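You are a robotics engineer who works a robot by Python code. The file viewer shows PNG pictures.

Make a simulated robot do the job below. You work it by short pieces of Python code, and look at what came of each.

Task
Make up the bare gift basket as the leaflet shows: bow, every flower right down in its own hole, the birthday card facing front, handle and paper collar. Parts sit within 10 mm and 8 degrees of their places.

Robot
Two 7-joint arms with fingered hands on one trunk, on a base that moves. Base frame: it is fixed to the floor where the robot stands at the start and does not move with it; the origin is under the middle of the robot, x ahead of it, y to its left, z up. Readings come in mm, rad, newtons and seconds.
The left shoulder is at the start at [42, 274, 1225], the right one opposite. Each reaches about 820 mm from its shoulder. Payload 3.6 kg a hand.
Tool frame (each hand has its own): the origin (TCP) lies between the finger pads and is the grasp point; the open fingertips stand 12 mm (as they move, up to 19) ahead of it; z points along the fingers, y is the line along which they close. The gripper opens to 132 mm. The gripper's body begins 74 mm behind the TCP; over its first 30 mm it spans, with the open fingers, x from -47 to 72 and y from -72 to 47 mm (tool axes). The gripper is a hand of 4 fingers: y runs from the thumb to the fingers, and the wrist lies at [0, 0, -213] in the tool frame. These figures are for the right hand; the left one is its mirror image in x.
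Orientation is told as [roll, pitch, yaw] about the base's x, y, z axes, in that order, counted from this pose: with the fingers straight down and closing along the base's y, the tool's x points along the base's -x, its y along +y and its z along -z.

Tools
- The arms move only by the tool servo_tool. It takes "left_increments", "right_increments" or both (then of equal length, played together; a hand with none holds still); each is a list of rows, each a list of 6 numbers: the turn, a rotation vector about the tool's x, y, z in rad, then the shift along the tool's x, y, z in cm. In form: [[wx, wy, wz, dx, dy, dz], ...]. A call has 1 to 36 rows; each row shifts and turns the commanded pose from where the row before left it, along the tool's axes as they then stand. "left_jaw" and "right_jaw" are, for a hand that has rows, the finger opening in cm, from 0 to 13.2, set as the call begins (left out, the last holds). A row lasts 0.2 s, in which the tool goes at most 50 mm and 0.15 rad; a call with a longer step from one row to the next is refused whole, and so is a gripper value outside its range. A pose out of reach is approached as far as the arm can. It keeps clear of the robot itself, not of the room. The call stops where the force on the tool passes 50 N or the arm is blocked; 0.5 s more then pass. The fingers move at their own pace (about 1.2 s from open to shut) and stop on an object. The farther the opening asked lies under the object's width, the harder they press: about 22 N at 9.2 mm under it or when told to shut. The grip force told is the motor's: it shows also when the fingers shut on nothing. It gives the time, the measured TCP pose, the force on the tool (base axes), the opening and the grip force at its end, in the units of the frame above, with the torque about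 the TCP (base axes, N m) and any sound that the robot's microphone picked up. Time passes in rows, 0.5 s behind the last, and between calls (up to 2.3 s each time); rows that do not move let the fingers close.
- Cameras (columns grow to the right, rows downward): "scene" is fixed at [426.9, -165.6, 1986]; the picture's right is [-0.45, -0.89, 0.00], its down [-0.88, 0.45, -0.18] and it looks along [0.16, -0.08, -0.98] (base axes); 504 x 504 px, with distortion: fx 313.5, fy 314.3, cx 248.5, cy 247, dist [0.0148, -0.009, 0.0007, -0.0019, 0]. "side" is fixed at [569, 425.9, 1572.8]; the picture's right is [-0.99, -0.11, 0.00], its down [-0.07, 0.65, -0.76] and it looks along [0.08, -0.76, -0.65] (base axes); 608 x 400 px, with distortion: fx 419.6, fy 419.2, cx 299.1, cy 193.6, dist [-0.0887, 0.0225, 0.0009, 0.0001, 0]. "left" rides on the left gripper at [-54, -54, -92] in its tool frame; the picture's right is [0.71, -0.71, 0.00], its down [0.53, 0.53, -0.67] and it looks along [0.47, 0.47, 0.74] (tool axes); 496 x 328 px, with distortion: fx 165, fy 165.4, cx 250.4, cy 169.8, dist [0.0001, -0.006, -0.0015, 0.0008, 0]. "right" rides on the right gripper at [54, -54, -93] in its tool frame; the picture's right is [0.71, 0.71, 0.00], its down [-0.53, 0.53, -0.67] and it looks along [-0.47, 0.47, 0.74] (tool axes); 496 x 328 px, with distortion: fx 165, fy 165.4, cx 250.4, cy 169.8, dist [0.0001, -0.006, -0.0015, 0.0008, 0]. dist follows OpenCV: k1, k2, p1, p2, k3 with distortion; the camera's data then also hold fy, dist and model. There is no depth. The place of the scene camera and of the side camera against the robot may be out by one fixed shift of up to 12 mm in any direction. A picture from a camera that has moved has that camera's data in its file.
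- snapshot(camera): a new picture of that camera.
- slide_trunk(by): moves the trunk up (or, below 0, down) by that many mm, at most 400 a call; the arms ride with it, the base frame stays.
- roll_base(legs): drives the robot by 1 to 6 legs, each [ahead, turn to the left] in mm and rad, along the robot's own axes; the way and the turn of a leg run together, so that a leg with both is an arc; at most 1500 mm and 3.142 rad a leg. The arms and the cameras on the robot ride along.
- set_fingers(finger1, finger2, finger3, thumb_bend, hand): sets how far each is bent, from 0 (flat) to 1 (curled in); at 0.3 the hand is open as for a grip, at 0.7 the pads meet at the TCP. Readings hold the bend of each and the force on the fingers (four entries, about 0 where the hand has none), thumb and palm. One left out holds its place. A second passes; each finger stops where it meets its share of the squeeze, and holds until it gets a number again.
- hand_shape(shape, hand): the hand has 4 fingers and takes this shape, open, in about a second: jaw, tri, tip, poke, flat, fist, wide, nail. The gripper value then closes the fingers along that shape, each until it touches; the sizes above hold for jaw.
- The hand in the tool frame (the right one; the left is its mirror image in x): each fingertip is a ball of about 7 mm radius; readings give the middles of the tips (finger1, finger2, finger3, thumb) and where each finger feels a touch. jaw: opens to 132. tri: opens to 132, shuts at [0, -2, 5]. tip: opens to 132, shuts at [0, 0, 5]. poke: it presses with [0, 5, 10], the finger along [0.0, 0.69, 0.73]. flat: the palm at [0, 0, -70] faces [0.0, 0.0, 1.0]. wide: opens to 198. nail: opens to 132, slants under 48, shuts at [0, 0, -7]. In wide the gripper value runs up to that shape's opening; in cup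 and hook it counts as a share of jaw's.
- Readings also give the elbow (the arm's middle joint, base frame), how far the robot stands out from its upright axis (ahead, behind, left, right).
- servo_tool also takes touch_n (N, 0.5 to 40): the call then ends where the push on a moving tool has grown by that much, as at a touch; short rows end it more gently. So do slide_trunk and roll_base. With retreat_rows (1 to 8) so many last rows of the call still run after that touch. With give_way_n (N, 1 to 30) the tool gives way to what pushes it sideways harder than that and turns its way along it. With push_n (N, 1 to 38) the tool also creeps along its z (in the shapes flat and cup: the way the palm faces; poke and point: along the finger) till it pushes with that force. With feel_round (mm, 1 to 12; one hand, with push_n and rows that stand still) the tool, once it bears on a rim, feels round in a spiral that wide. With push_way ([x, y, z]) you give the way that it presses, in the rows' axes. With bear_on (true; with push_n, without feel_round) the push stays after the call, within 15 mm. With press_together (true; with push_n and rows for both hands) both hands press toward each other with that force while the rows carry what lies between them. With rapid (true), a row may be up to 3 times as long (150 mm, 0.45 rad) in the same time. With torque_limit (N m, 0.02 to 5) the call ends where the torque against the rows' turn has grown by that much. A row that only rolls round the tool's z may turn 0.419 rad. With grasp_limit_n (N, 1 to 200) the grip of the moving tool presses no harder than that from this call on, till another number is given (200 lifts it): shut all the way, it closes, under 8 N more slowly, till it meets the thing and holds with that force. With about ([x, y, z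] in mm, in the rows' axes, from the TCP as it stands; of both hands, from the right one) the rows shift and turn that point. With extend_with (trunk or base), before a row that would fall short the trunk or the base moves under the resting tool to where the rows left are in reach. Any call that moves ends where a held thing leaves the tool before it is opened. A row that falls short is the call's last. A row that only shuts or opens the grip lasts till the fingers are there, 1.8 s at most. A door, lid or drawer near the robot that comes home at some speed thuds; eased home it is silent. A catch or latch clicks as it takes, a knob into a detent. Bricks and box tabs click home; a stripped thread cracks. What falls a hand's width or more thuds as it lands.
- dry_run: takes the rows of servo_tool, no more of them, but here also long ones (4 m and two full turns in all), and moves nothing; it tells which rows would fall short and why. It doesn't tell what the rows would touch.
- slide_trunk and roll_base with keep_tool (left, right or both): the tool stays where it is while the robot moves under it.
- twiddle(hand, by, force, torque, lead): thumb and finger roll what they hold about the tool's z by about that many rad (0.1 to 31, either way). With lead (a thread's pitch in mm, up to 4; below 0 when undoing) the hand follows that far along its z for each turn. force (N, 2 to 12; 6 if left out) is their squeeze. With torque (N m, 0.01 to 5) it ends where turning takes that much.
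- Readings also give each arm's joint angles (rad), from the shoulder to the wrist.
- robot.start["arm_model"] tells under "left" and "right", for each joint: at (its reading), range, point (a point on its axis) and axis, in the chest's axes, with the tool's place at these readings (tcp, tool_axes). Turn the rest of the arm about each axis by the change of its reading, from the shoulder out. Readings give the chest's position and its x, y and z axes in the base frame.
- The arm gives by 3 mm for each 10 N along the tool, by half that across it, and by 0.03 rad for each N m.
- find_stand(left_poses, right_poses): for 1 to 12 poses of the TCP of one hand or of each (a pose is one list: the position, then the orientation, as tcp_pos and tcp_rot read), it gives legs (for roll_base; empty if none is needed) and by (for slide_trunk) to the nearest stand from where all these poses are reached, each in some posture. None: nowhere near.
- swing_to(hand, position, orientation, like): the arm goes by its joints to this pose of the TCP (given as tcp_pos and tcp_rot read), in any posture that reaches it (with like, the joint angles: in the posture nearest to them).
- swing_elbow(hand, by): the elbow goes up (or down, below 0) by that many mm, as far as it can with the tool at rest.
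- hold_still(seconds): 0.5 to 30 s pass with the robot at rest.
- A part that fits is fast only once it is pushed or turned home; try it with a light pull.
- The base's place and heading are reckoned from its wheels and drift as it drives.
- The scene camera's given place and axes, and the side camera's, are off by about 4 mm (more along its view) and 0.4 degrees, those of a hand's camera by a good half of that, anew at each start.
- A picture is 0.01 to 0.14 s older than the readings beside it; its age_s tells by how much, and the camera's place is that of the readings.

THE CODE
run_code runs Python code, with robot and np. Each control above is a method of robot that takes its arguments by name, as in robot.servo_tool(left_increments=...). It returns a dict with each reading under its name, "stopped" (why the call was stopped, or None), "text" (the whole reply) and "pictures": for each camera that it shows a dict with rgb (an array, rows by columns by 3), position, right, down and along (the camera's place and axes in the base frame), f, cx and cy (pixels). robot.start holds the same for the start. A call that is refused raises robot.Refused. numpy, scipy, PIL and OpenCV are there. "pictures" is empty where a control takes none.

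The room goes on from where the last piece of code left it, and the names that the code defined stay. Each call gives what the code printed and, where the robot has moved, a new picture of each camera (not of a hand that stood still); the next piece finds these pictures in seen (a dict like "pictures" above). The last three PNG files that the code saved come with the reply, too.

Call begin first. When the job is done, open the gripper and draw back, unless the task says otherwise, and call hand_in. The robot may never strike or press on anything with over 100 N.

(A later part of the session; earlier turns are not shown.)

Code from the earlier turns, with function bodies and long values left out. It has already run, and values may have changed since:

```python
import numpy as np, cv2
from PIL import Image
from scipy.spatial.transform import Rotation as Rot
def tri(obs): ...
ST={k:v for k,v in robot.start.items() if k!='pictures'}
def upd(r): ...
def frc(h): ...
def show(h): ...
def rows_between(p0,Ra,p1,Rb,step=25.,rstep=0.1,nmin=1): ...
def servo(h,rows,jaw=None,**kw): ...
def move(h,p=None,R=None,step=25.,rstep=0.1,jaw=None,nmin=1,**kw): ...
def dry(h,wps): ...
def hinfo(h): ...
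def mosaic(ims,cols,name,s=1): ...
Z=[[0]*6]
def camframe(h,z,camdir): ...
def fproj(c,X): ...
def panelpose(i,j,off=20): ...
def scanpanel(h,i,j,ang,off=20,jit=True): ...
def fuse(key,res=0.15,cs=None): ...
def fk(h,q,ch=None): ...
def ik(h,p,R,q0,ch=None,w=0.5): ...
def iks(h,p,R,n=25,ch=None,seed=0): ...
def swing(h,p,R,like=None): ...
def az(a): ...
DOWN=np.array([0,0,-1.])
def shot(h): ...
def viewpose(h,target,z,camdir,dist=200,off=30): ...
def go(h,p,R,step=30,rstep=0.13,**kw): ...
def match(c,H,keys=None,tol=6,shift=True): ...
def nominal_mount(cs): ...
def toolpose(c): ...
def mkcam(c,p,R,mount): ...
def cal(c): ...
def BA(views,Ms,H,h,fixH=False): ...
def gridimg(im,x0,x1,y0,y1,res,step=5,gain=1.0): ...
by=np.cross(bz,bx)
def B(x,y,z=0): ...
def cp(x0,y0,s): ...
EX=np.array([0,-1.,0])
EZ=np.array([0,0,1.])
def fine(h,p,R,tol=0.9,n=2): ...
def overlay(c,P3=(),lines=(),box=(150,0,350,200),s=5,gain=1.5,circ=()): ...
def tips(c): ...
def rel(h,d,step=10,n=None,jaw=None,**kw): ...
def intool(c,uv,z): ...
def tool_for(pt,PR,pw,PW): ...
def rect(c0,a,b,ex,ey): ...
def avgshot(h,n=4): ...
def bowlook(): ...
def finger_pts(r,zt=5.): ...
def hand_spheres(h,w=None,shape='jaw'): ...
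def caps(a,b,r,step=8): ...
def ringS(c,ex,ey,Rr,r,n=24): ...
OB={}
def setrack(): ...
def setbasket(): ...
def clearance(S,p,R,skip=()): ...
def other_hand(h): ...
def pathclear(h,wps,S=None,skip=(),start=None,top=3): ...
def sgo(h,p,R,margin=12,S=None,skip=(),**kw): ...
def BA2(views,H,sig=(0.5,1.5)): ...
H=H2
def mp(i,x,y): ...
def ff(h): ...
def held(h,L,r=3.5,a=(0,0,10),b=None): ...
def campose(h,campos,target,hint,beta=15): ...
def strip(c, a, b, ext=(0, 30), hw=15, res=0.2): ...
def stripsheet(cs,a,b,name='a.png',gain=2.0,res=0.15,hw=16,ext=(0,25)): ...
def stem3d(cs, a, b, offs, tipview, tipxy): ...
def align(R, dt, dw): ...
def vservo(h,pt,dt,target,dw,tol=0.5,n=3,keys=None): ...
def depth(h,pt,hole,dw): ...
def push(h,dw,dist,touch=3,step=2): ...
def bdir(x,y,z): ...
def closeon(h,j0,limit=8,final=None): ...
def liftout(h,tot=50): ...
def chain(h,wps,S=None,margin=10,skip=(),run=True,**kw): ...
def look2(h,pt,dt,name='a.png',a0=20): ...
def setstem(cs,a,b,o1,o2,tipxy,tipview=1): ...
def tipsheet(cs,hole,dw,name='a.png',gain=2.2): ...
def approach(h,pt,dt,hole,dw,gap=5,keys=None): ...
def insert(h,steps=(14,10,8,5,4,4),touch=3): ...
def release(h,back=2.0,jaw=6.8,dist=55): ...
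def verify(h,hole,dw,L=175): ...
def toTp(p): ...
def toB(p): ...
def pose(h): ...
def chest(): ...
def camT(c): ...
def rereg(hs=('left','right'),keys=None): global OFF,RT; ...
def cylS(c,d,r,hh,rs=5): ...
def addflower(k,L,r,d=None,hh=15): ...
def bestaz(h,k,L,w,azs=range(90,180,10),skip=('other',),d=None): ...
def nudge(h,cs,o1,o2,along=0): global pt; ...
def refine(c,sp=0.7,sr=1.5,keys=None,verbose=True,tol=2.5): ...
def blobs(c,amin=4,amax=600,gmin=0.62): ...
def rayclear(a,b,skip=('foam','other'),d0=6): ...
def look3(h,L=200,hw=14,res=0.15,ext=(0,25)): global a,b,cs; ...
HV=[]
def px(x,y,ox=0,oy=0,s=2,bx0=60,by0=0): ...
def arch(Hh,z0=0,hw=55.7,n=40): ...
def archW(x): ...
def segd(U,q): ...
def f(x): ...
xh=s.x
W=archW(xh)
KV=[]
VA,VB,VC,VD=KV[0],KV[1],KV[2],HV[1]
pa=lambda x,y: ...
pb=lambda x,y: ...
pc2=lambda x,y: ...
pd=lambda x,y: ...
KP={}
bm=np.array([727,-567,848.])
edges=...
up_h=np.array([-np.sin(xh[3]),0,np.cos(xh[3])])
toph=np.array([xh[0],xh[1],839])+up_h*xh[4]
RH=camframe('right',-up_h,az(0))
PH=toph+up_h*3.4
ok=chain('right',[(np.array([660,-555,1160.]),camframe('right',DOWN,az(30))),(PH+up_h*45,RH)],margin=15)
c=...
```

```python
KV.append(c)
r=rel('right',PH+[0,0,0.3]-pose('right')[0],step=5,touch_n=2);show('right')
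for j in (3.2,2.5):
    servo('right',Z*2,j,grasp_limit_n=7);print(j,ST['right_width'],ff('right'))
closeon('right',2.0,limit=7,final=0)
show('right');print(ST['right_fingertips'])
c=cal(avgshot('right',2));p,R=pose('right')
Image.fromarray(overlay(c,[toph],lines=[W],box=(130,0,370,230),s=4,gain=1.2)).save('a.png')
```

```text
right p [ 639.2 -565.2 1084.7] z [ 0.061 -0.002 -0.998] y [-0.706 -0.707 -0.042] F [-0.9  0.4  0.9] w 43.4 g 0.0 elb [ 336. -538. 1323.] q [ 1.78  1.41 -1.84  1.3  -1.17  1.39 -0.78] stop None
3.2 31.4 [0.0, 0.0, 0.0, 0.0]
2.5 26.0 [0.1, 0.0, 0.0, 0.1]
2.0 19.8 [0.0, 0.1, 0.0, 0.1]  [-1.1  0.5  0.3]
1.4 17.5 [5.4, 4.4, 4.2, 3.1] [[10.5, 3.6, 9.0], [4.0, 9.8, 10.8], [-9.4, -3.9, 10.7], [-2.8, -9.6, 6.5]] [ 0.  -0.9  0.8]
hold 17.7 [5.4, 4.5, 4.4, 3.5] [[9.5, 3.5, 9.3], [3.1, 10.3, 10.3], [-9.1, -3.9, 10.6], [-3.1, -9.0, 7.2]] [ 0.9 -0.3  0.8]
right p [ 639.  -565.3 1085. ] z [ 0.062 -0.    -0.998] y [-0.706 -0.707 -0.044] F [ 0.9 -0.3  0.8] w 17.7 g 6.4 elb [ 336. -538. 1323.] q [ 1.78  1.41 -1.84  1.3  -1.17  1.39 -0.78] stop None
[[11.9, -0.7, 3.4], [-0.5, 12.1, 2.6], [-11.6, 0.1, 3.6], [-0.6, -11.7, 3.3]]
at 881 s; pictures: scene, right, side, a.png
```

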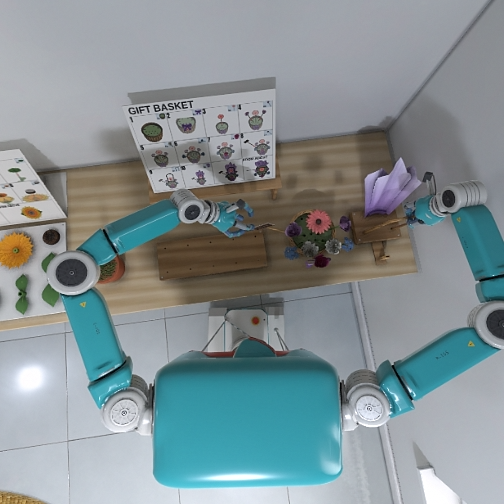

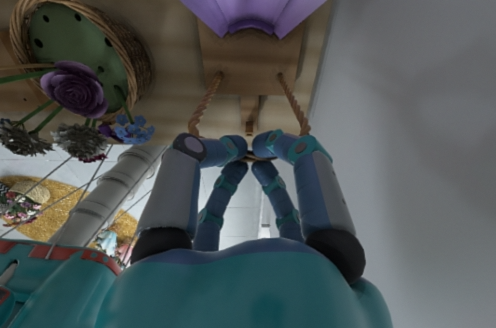

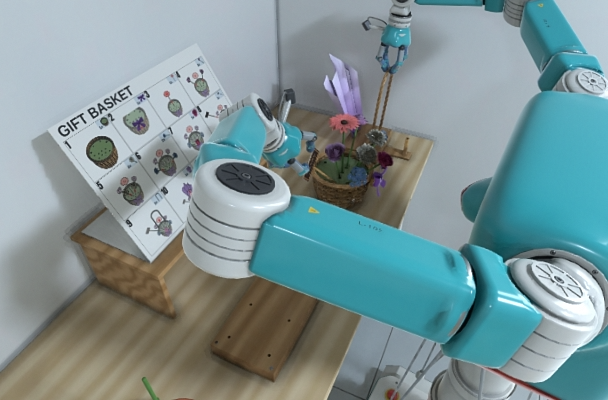

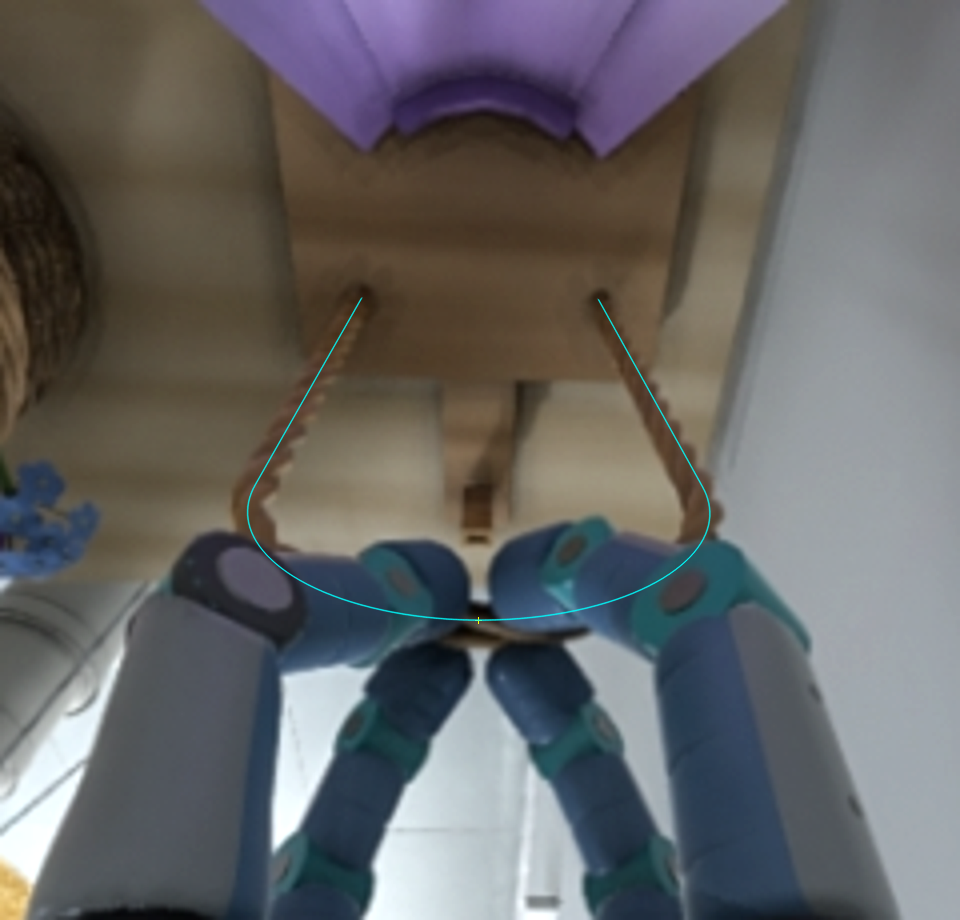

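```python
servo('right',Z*4,3.6);print(ST['right_width'],ff('right'))
r=rel('right',-up_h*7,step=2,touch_n=2);show('right');print(ff('right'))
closeon('right',2.8,limit=7,final=0)
show('right');print(ST['right_fingertips'])
c=cal(avgshot('right',2));p,R=pose('right')
Image.fromarray(overlay(c,[toph],lines=[W],box=(130,0,370,230),s=4,gain=1.2)).save('a.png')
```

```text
35.2 [0.1, 0.0, 0.0, 0.0]
right p [ 639.7 -565.8 1078.8] z [ 0.062 -0.    -0.998] y [-0.706 -0.707 -0.044] F [-0.7 -1.   0.5] w 35.2 g 0.0 elb [ 336. -539. 1320.] q [ 1.76  1.41 -1.84  1.3  -1.17  1.37 -0.78] stop None
[0.0, 0.0, 0.0, 0.0]
2.8 26.2 [0.0, 0.0, 0.0, 0.0]  [-0.   0.6  0.1]
2.2 21.5 [0.0, 0.0, 0.1, 0.0]  [ 0.3  0.7 -0.3]
1.6 19.9 [4.5, 4.3, 3.7, 3.6] [[8.3, 2.9, 1.6], [2.8, 9.7, 2.3], [-8.8, -2.9, 2.3], [-2.1, -9.8, 2.3]] [-0.7  0.1 -0.2]
hold 0.2 [0.0, 0.0, 0.0, 0.1] [[8.3, 2.9, 1.6], [2.8, 9.7, 2.3], [-8.8, -2.9, 2.3], [-2.1, -9.8, 2.3]] [ 0.6 -0.5  0.4]
right p [ 639.6 -566.  1078.8] z [ 0.062 -0.    -0.998] y [-0.706 -0.707 -0.044] F [ 0.6 -0.5  0.4] w 0.2 g 2.6 elb [ 336. -539. 1320.] q [ 1.76  1.41 -1.84  1.3  -1.17  1.37 -0.78] stop stopped in row 4 (right hand): the held thing left the tool; the commanded pose is now the measured one
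[[6.8, 0.1, 5.8], [-0.1, 9.1, 5.6], [-7.4, 0.2, 7.0], [0.3, -8.5, 6.6]]
at 888 s; pictures: scene, right, side, a.png
```

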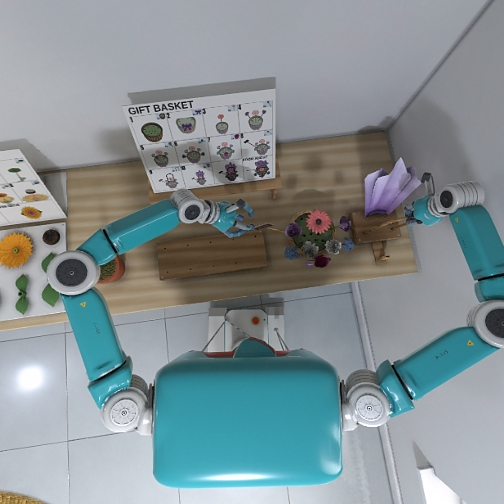

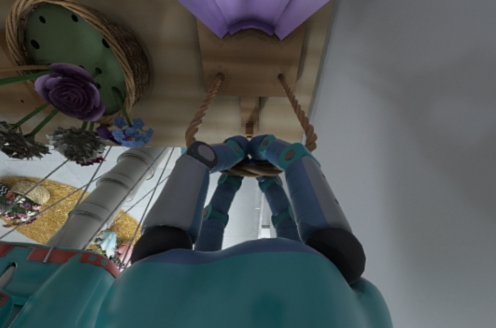

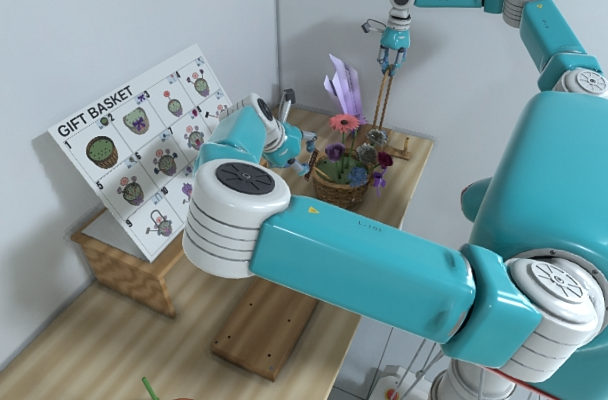

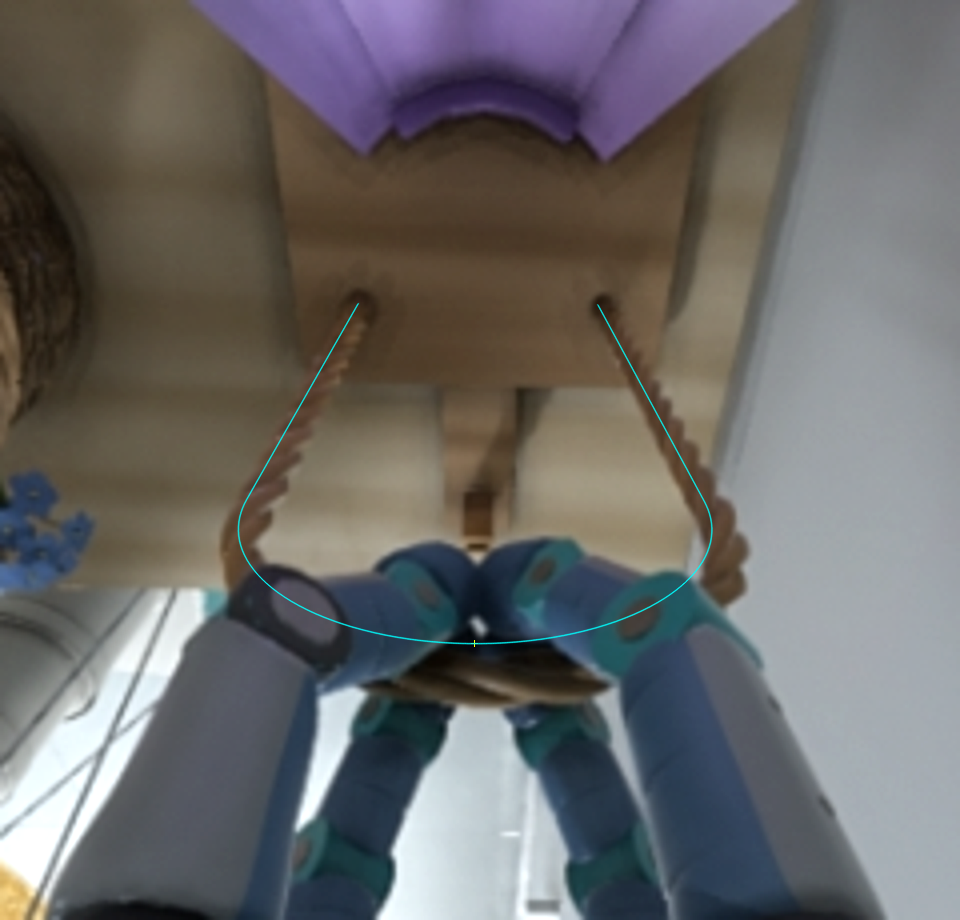

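```python
RHv=camframe('right',DOWN,az(0))
p,R=pose('right')
r=servo('right',rows_between(p,R,np.array([655.5,-564.9,1080.]),RHv,2.0,0.02,8));print(r['stopped']);show('right');print(ff('right'))
ims=[]
for dz in (12,14):
    r=rel('right',[0,0,dz],step=2,touch_n=3);print(pose('right')[0].round(1),frc('right').round(1),ff('right'),ST['right_width'])
    c=cal(avgshot('right',2));ims.append(overlay(c,box=(170,10,330,200),s=4,gain=1.3))
    if r['stopped']:break
mosaic(ims,2,'a.png')
```

```text
None
right p [ 654.1 -565.2 1078.7] z [ 0.001  0.004 -1.   ] y [-0.707 -0.707 -0.003] F [ 1.  -0.2 -0.5] w 0.1 g 7.3 elb [ 368. -522. 1316.] q [ 1.74  1.31 -1.83  1.14 -1.14  1.45 -0.83] stop None
[0.0, 0.0, 0.0, 0.0]
[ 656.3 -564.2 1090.4] [ 0.8  0.4 -0.2] [0.0, 0.1, 0.0, 0.1] 0.1
[ 655.2 -564.4 1105.4] [ 0.7 -0.3  0.3] [0.0, 0.0, 0.0, 0.0] 0.1
at 894 s; pictures: scene, right, side, a.png
```

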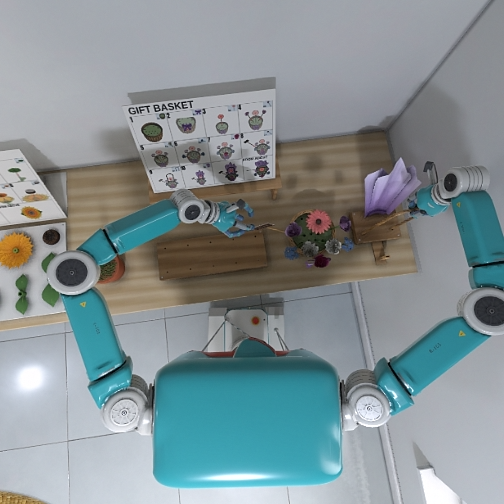

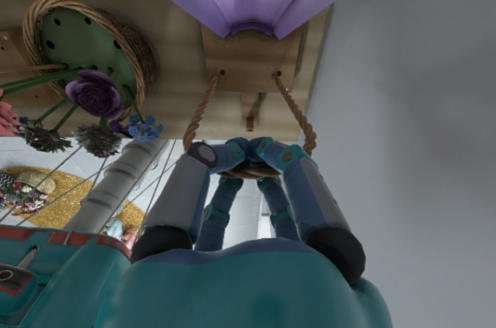

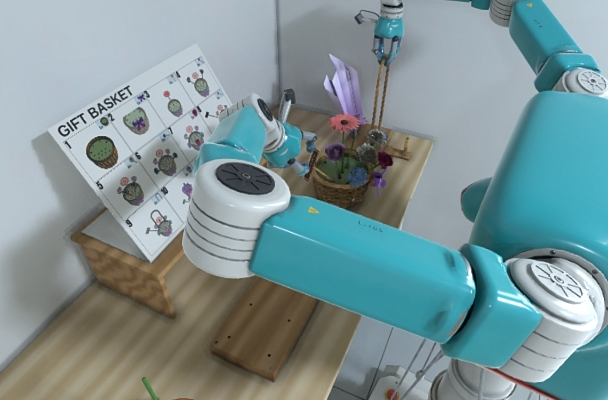

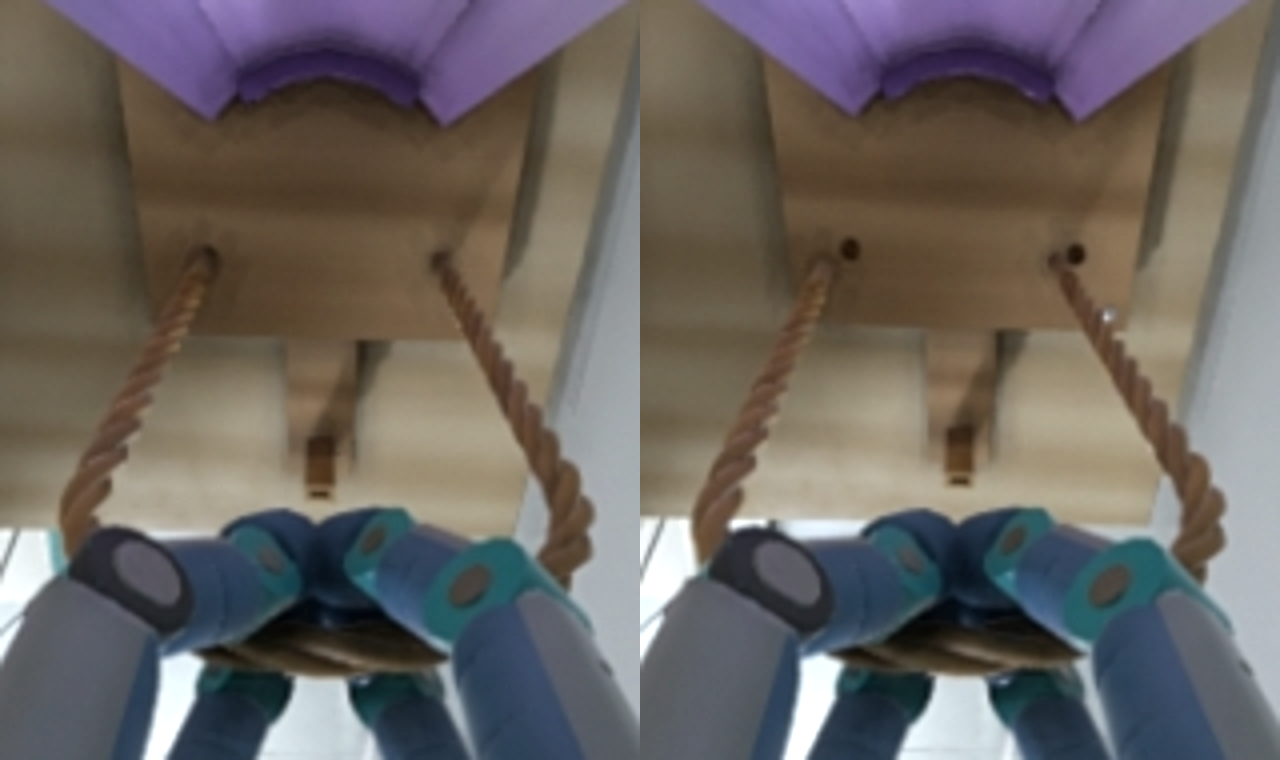

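```python
r=rel('right',[0,0,12],step=2,touch_n=3)
ims=[];HS=[]
for i in range(6):
    c=cal(shot('right'));HS.append(c);ims.append(overlay(c,box=(175,55,325,165),s=3.3,gain=1.4))
    upd(robot.hold_still(seconds=0.5 if i<4 else 3))
mosaic(ims,3,'a.png');show('right')
```

```text
right p [ 655.5 -562.9 1116.9] z [ 0.001  0.004 -1.   ] y [-0.707 -0.707 -0.003] F [ 0.7  0.  -0.6] w 0.1 g 6.7 elb [ 367. -517. 1325.] q [ 1.8   1.3  -1.81  1.09 -1.14  1.54 -0.84] stop None
at 904 s; pictures: scene, right, side, a.png
```

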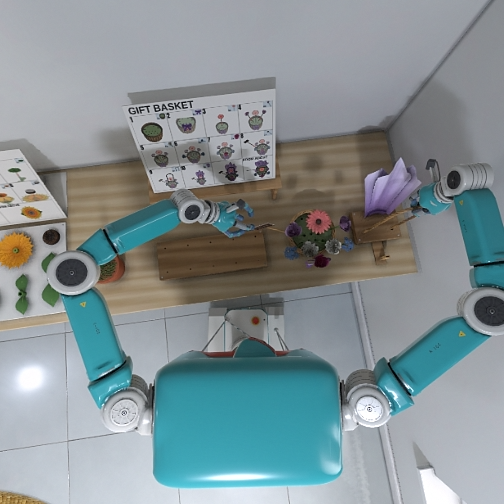

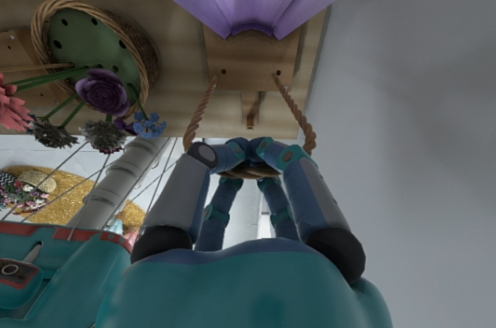

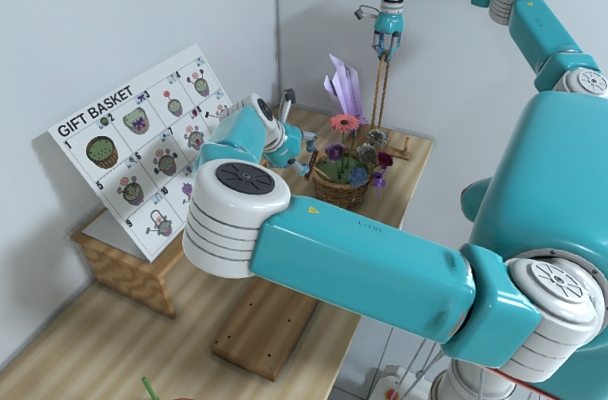

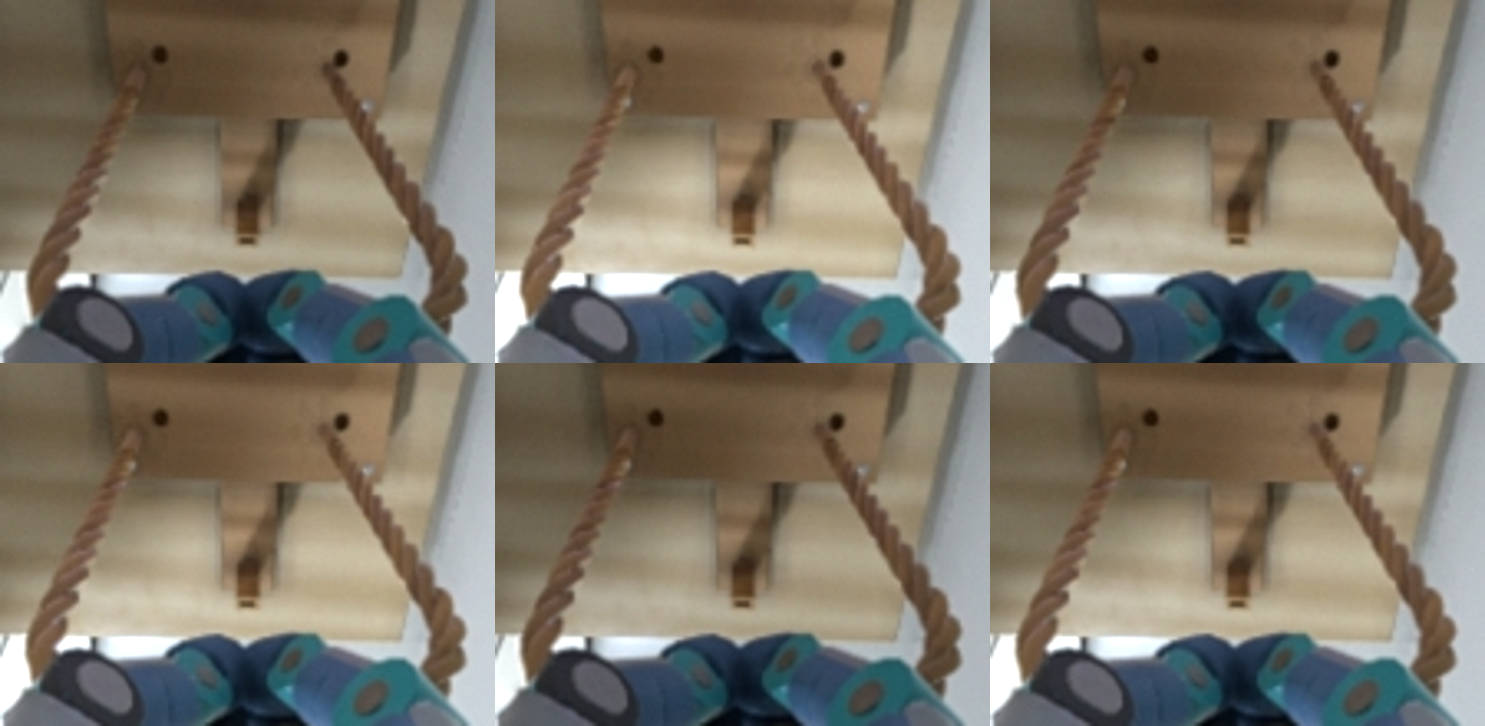

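```python
OB.pop('handle')
r=upd(robot.slide_trunk(by=100));print(r['stopped'],chest()[0]);show('right');show('left')
c=cal(avgshot('right',2))
p,R=pose('right')
def hmodel(dy=12,dx=0):
    A_=arch(0,-276,n=30);A_=A_[:,0:1]*EX+A_[:,2:3]*EZ
    A_=A_+np.outer(-A_[:,2]/276,[dx,dy+3,0])+[0,-3,9]
    return A_
Wh=hmodel()
Sh=np.r_[hand_spheres('right',0),np.c_[Wh@RHv,np.full(len(Wh),5.)]]
yawB=np.degrees(np.arctan2(by[1],by[0]));print(yawB)
RHb=camframe('right',DOWN,by)
hm=(H['HL']+H['HR'])/2;print(hm,H['HL'],H['HR'])
wps=[(np.array([690,-530,p[2]]),RHv),(np.array([718,-470,p[2]]),RHv),(np.array([738,-420,p[2]]),RHb),(np.array([745,-380,p[2]]),RHb),(np.array([745,-313,p[2]]),RHb),(np.array([hm[0]+2,-313,p[2]]),RHb)]
chain('right',wps,Sh,run=False)
print([pathclear('right',wps[:i+1],Sh,top=2) for i in range(len(wps))])
Image.fromarray(overlay(c,lines=[Wh+p],box=(150,40,350,200),s=5,gain=1.3)).save('a.png')
```

```text
None [ 207.32     6.828 1297.4  ]
right p [ 656.1 -564.2 1216.2] z [ 0.001  0.004 -1.   ] y [-0.707 -0.707 -0.003] F [ 0.6 -0.7 -0.9] w 0.1 g 7.2 elb [ 373. -530. 1382.] q [ 1.52  1.28 -1.31  1.07 -1.4   1.71 -0.8 ] stop None
left p [ 699.2  -62.2 1181.3] z [-0.105 -0.682 -0.724] y [ 0.694  0.471 -0.545] F [-0.1 -0.  -0.3] w 40.1 g 0.1 elb [ 590.  338. 1290.] q [ 1.35  0.68 -1.03  1.5   1.87 -1.09  1.89] stop None
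-1.4542156064027933
[ 706.998 -300.794  877.701] [ 708.131 -245.34   877.701] [ 705.864 -356.249  877.701]
[('f_G', 14), ('f_PR', 16), ('collar', 19)] every row is in reach
[[('f_PR', 53), ('collar', 58)], [('f_PR', 26), ('collar', 27)], [('collar', 19), ('f_PR', 26)], [('collar', 19), ('f_PR', 26)], [('collar', 19), ('f_PR', 26)], [('f_G', 14), ('f_PR', 16)]]
at 905 s; pictures: scene, right, left, side, a.png
```

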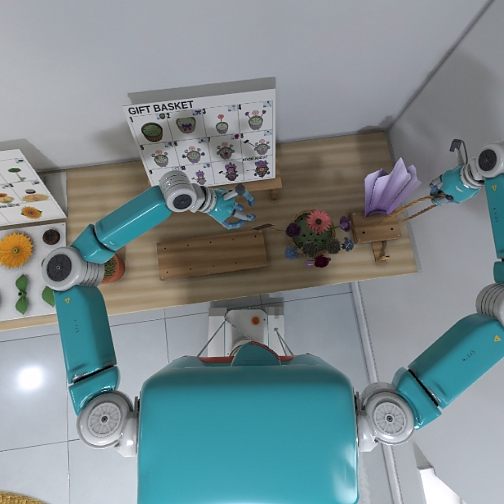

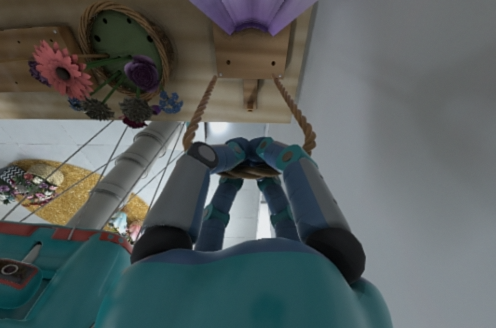

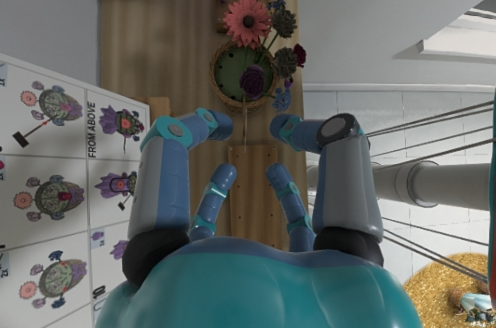

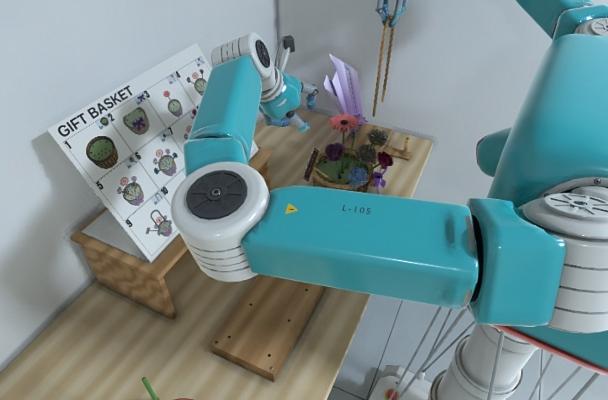

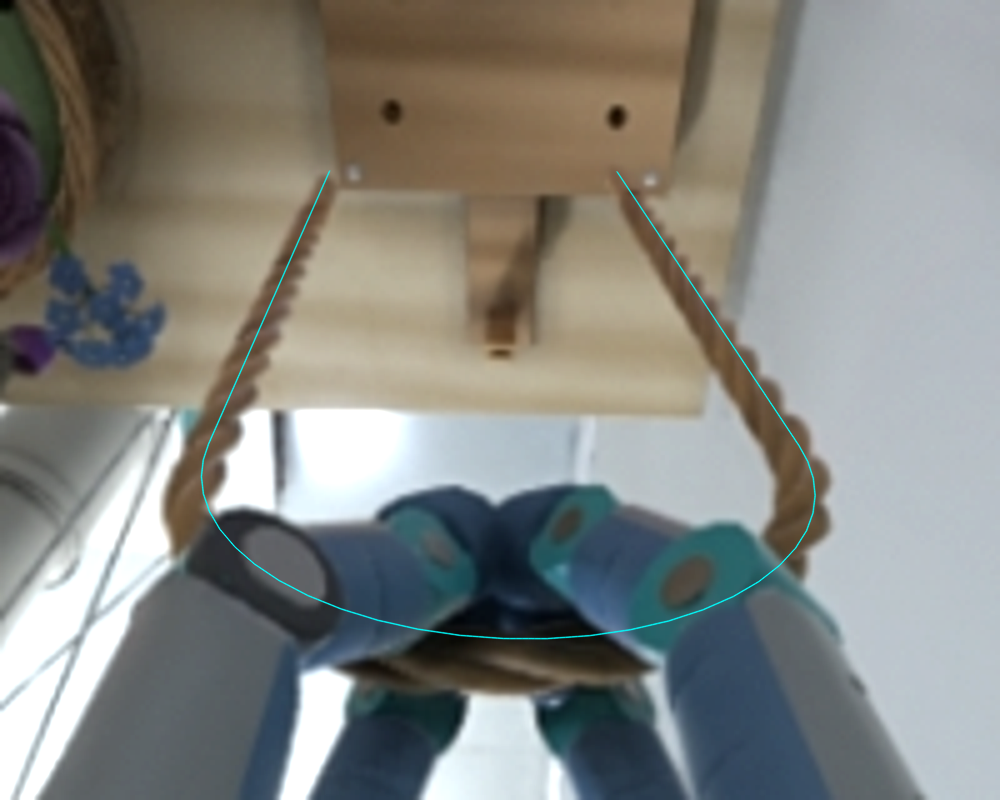

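```python
def smooth(h,p1,R1=None,v=7.0,nmin=4,**kw):
    p0,Ra=pose(h);p1=np.array(p1,float);R1=Ra if R1 is None else R1
    rv=Rot.from_matrix(Ra.T@R1).as_rotvec()
    n=int(min(36,max(nmin,np.ceil(1.5*np.linalg.norm(p1-p0)/v),np.ceil(1.5*np.linalg.norm(rv)/0.05))))
    t=np.linspace(0,1,n+1);s=t*t*(3-2*t);rows=[];pp,Rp=p0,Ra
    for k in s[1:]:
        pn=p0+(p1-p0)*k;Rn=Ra@Rot.from_rotvec(rv*k).as_matrix()
        rows.append([*map(float,Rot.from_matrix(Rp.T@Rn).as_rotvec()),*map(float,Rp.T@(pn-pp)/10)]);pp,Rp=pn,Rn
    r=servo(h,rows,**kw)
    if r['stopped']:print('STOPPED',r['stopped'])
    return r
wps=[(np.array([665,-555,1295.]),RHv),(np.array([748,-400,1295.]),RHb),(np.array([748,-313,1295.]),RHb),(np.array([748,-313,1215.]),RHb)]
chain('right',wps,Sh,run=False)
print([pathclear('right',wps[:i+1],Sh,top=2) for i in range(len(wps))])
```

```text
[('f_PR', 24), ('f_G', 31), ('rim', 45)] every row is in reach
[[('f_PR', 74), ('wall', 74)], [('f_PR', 24), ('f_G', 41)], [('f_PR', 24), ('f_G', 31)], [('f_PR', 24), ('f_G', 31)]]
at 905 s; pictures: scene, side
```

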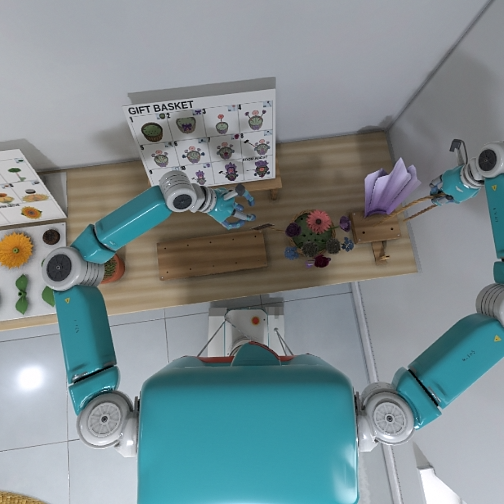

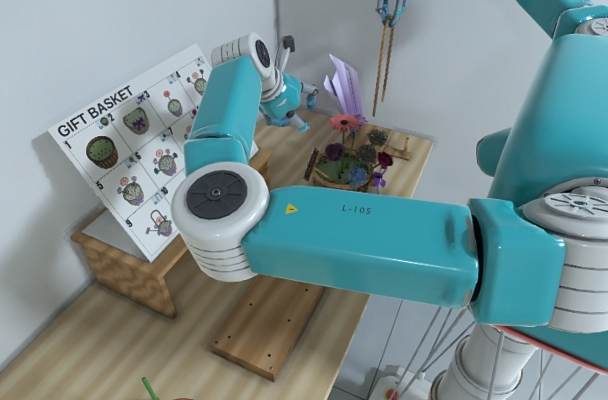

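```python
ims=[]
for P_,R_ in wps:
    r=smooth('right',P_,R_,v=8);show('right')
    c=cal(shot('right'));ims.append(overlay(c,lines=[Wh@RHv@pose('right')[1].T+pose('right')[0]],box=(150,10,350,200),s=3.5,gain=1.3))
    if r['stopped']:break
mosaic(ims,2,'a.png')
```

```text
right p [ 664.8 -554.3 1295.3] z [-0.002 -0.005 -1.   ] y [-0.706 -0.708  0.005] F [-0.   0.7 -0.6] w 0.1 g 6.5 elb [ 394. -503. 1417.] q [ 1.69  1.19 -1.31  0.87 -1.44  1.89 -0.86] stop None
right p [ 748.4 -400.8 1296.3] z [-0.001  0.004 -1.   ] y [-0.725 -0.689 -0.002] F [-0.8 -0.2 -0.6] w 0.1 g 6.9 elb [ 470. -405. 1421.] q [ 1.78  0.79 -1.3   0.66 -1.44  1.88 -0.63] stop None
right p [ 748.5 -312.7 1294.6] z [-0.001  0.004 -1.   ] y [-0.725 -0.689 -0.002] F [-0.2  0.2 -0.1] w 0.1 g 6.9 elb [ 480. -386. 1423.] q [ 1.8   0.73 -1.27  0.83 -1.4   1.86 -0.39] stop None
right p [ 747.4 -313.6 1214.2] z [ 0.001 -0.004 -1.   ] y [-0.725 -0.689  0.002] F [ 0.8 -0.1 -0.4] w 0.1 g 7.3 elb [ 479. -415. 1383.] q [ 1.65  0.78 -1.29  1.03 -1.42  1.72 -0.3 ] stop None
at 923 s; pictures: scene, right, side, a.png
```

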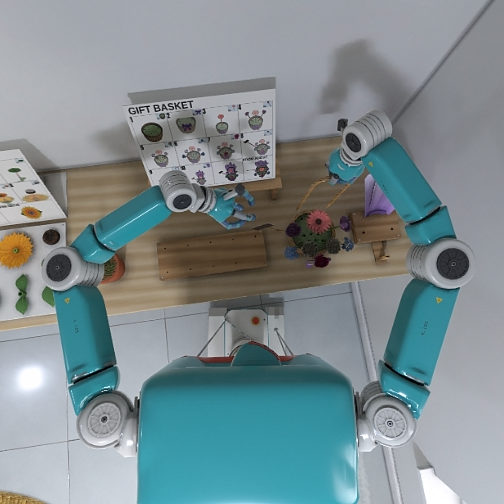

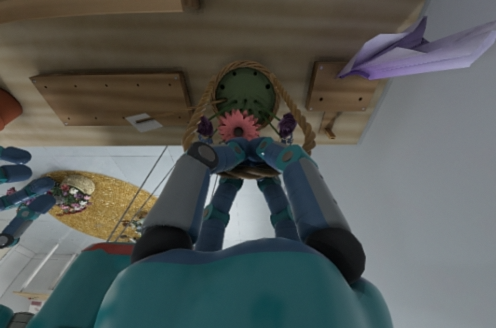

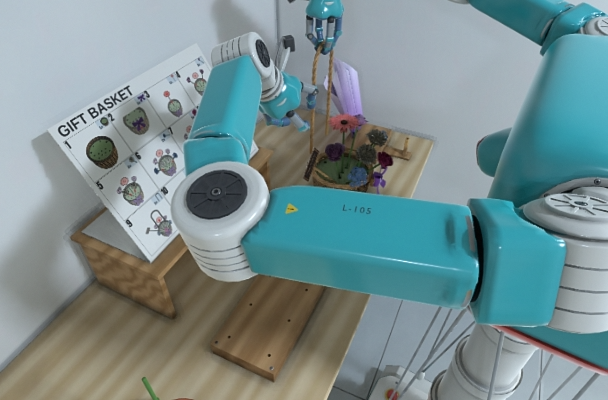

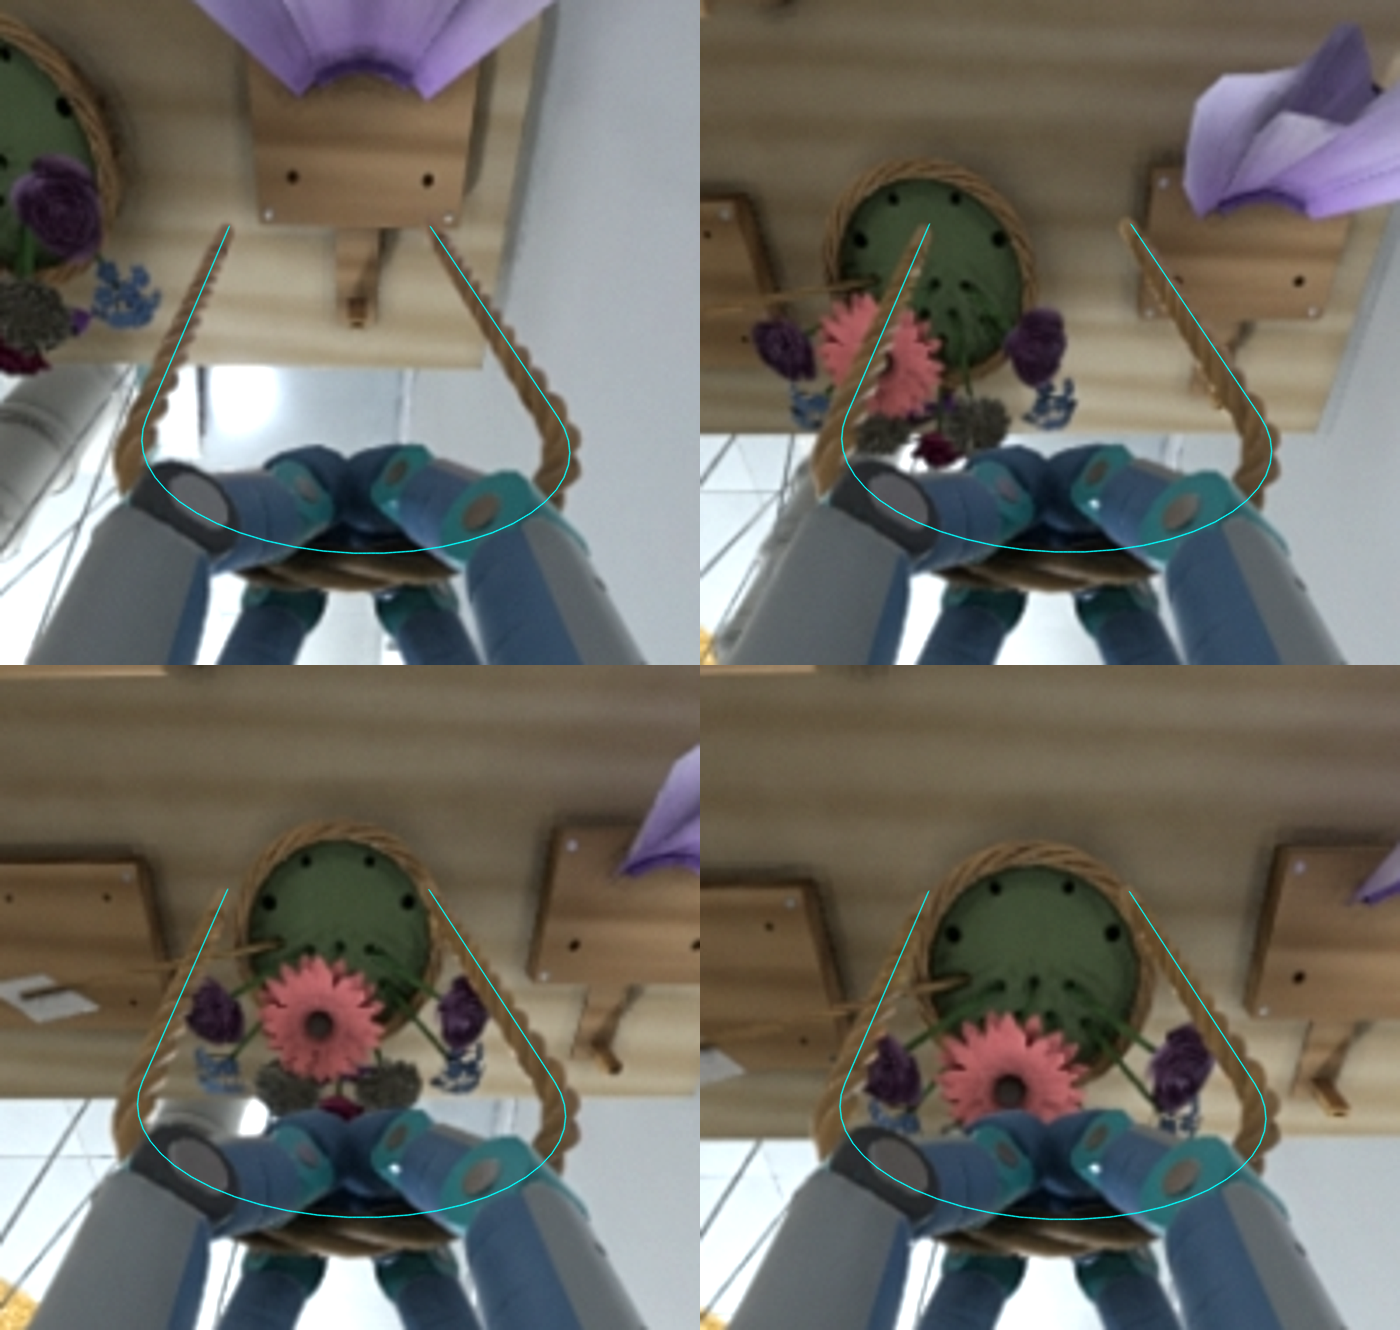

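```python
rereg(('right','left'))
other_hand('left')
pT=np.array([hm[0],-313,1140.])
Wf=Wh@RHv@RHb.T+pT
OB['hh']=np.r_[np.c_[Wf,np.full(len(Wf),6.)],np.c_[Wf+[40,0,70],np.full(len(Wf),6.)],np.c_[Wf+[20,0,40],np.full(len(Wf),6.)]]
Sr=hand_spheres('right',0);OB['rh']=np.c_[Sr[:,:3]@RHb.T+pT-[0,0,30],Sr[:,3]]
out=[]
for cp0 in [(740,-170,1080),(760,-170,1050),(750,-150,1100),(730,-160,1120),(770,-190,1060),(740,-120,1100),(770,-160,1010)]:
  cp0=np.array(cp0,float);rc=[rayclear(H[k],cp0,skip=('foam','other','hh','rh'))[0] for k in ('HL','HR')]
  for hn,hint in dict(up=(0,0,1),rt=(0,-1,0),fw=(1,0,0),bk=(-1,0,0),uprt=(0,-1,1),upbk=(-1,0,1),upfw=(1,0,1)).items():
    for beta in (8,20):
        P_,R_=campose('left',cp0,hm+[0,10,10],hint,beta)
        cl=clearance(hand_spheres('left',20),P_,R_,skip=('other',));m=min(cl.items(),key=lambda kv:kv[1])
        if m[1]>10:
            t=dry('left',[(P_+[0,30,80],R_),(P_,R_)])['text'].split('\n')[0]
            print(cp0,rc,hn,beta,P_.round(),R_[:,2].round(2),m[0],round(m[1]),t[:70])
```

```text
[['HR', 'KR'], ['HR', 'KR']]
shift mm,mrad [-1.3  1.5  1.6] rest [-0.2 -0.1  0.  -0.2  0.5  0.1  0.2  0.1 -0.1  0.6 -0.5  0.3] cost 2.4
[ 740. -170. 1080.] [('rim', -1.5), ('rim', 11.0)] up 8 [ 738. -177.  963.] [-0.17 -0.63 -0.75] f_C 11 left hand would fall short: row 5 (row 5: the arm is stretched; short 
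[ 740. -170. 1080.] [('rim', -1.5), ('rim', 11.0)] upbk 8 [ 777. -207.  975.] [-0.27 -0.56 -0.78] hh 19 left hand would fall short: row 4, 5, 6, 7 (row 4: the arm is stretche
[ 760. -170. 1050.] [('rim', -3.0), ('rim', 11.0)] up 8 [ 752. -188.  935.] [-0.29 -0.67 -0.68] leaf 18 left hand would fall short: row 3, 4, 5 (row 3: the arm is stretched; 
[ 760. -170. 1050.] [('rim', -3.0), ('rim', 11.0)] uprt 8 [ 736. -183.  936.] [-0.26 -0.68 -0.68] f_C 20 left hand would fall short: row 4, 5 (row 4: the arm is stretched; sho
[ 760. -170. 1050.] [('rim', -3.0), ('rim', 11.0)] uprt 20 [ 733. -207.  942.] [-0.25 -0.81 -0.52] hh 13 left hand would fall short: row 3, 4, 5 (row 3: the arm is stretched; 
[ 750. -150. 1100.] [('rim', -2.5), ('rim', 10.9)] up 8 [ 747. -160.  983.] [-0.2  -0.65 -0.73] f_C 18 left hand would fall short: row 4 (row 4: the arm is stretched; short 
[ 750. -150. 1100.] [('rim', -2.5), ('rim', 10.9)] up 20 [ 740. -183.  988.] [-0.24 -0.78 -0.58] f_C 17 left hand would fall short: row 4 (row 4: the arm is stretched; short 
[ 750. -150. 1100.] [('rim', -2.5), ('rim', 10.9)] bk 8 [ 790. -211. 1008.] [-0.3  -0.53 -0.79] hh 24 left hand would fall short: row 5, 6, 7, 8, 9 (row 5: the arm is stret
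[ 750. -150. 1100.] [('rim', -2.5), ('rim', 10.9)] bk 20 [ 766. -214. 1003.] [-0.49 -0.48 -0.72] hh 12 left hand would fall short: row 5, 6, 7, 8, 9 (row 5: the arm is stret
[ 750. -150. 1100.] [('rim', -2.5), ('rim', 10.9)] uprt 8 [ 735. -158.  984.] [-0.17 -0.66 -0.74] f_C 11 every row is in reach
[ 750. -150. 1100.] [('rim', -2.5), ('rim', 10.9)] upbk 8 [ 784. -189.  995.] [-0.29 -0.58 -0.76] leaf 31 left hand would fall short: row 4, 5, 6, 7 (row 4: the arm is stretche
[ 750. -150. 1100.] [('rim', -2.5), ('rim', 10.9)] upbk 20 [ 762. -201.  995.] [-0.46 -0.61 -0.65] leaf 21 left hand would fall short: row 4, 5, 6, 7 (row 4: the arm is stretche
[ 730. -160. 1120.] [('rim', -0.7), ('rim', 10.8)] bk 8 [ 778. -212. 1027.] [-0.22 -0.48 -0.85] hh 14 left hand would fall short: row 5, 6, 7, 8, 9 (row 5: the arm is stret
[ 730. -160. 1120.] [('rim', -0.7), ('rim', 10.8)] upbk 8 [ 773. -191. 1016.] [-0.21 -0.53 -0.82] hh 29 left hand would fall short: row 5, 6, 7 (row 5: the arm is stretched; 
[ 730. -160. 1120.] [('rim', -0.7), ('rim', 10.8)] upbk 20 [ 752. -203. 1014.] [-0.39 -0.57 -0.72] hh 18 left hand would fall short: row 4, 5, 6, 7 (row 4: the arm is stretche
[ 770. -190. 1060.] [('rim', -1.0), ('rim', 10.3)] uprt 8 [ 744. -190.  946.] [-0.31 -0.59 -0.74] f_PL 24 left hand would fall short: row 3, 4, 5 (row 3: the arm is stretched; 
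[ 740. -120. 1100.] [('rim', -3.7), ('rim', 11.4)] bk 8 [ 785. -188. 1016.] [-0.26 -0.61 -0.75] leaf 39 left hand would fall short: row 6, 7, 8, 9 (row 6: the arm is stretche
[ 740. -120. 1100.] [('rim', -3.7), ('rim', 11.4)] bk 20 [ 761. -192. 1010.] [-0.45 -0.56 -0.69] hh 33 left hand would fall short: row 5, 6, 7, 8, 9 (row 5: the arm is stret
[ 740. -120. 1100.] [('rim', -3.7), ('rim', 11.4)] upbk 8 [ 777. -165.  999.] [-0.24 -0.66 -0.71] leaf 39 left hand would fall short: row 5, 6, 7 (row 5: the arm is stretched; 
[ 740. -120. 1100.] [('rim', -3.7), ('rim', 11.4)] upbk 20 [ 757. -178. 1000.] [-0.41 -0.7  -0.59] f_C 28 left hand would fall short: row 5, 6, 7 (row 5: the arm is stretched; 
[ 770. -160. 1010.] [('rim', -5.2), ('rim', 11.6)] rt 8 [ 718. -189.  909.] [-0.28 -0.78 -0.55] f_C 12 left hand would fall short: row 4, 5 (row 4: the arm is stretched; sho
[ 770. -160. 1010.] [('rim', -5.2), ('rim', 11.6)] rt 20 [ 722. -212.  917.] [-0.2 -0.9 -0.4] f_C 10 left hand would fall short: row 4, 5 (row 4: the arm is stretched; sho
at 923 s; pictures: scene, side
```

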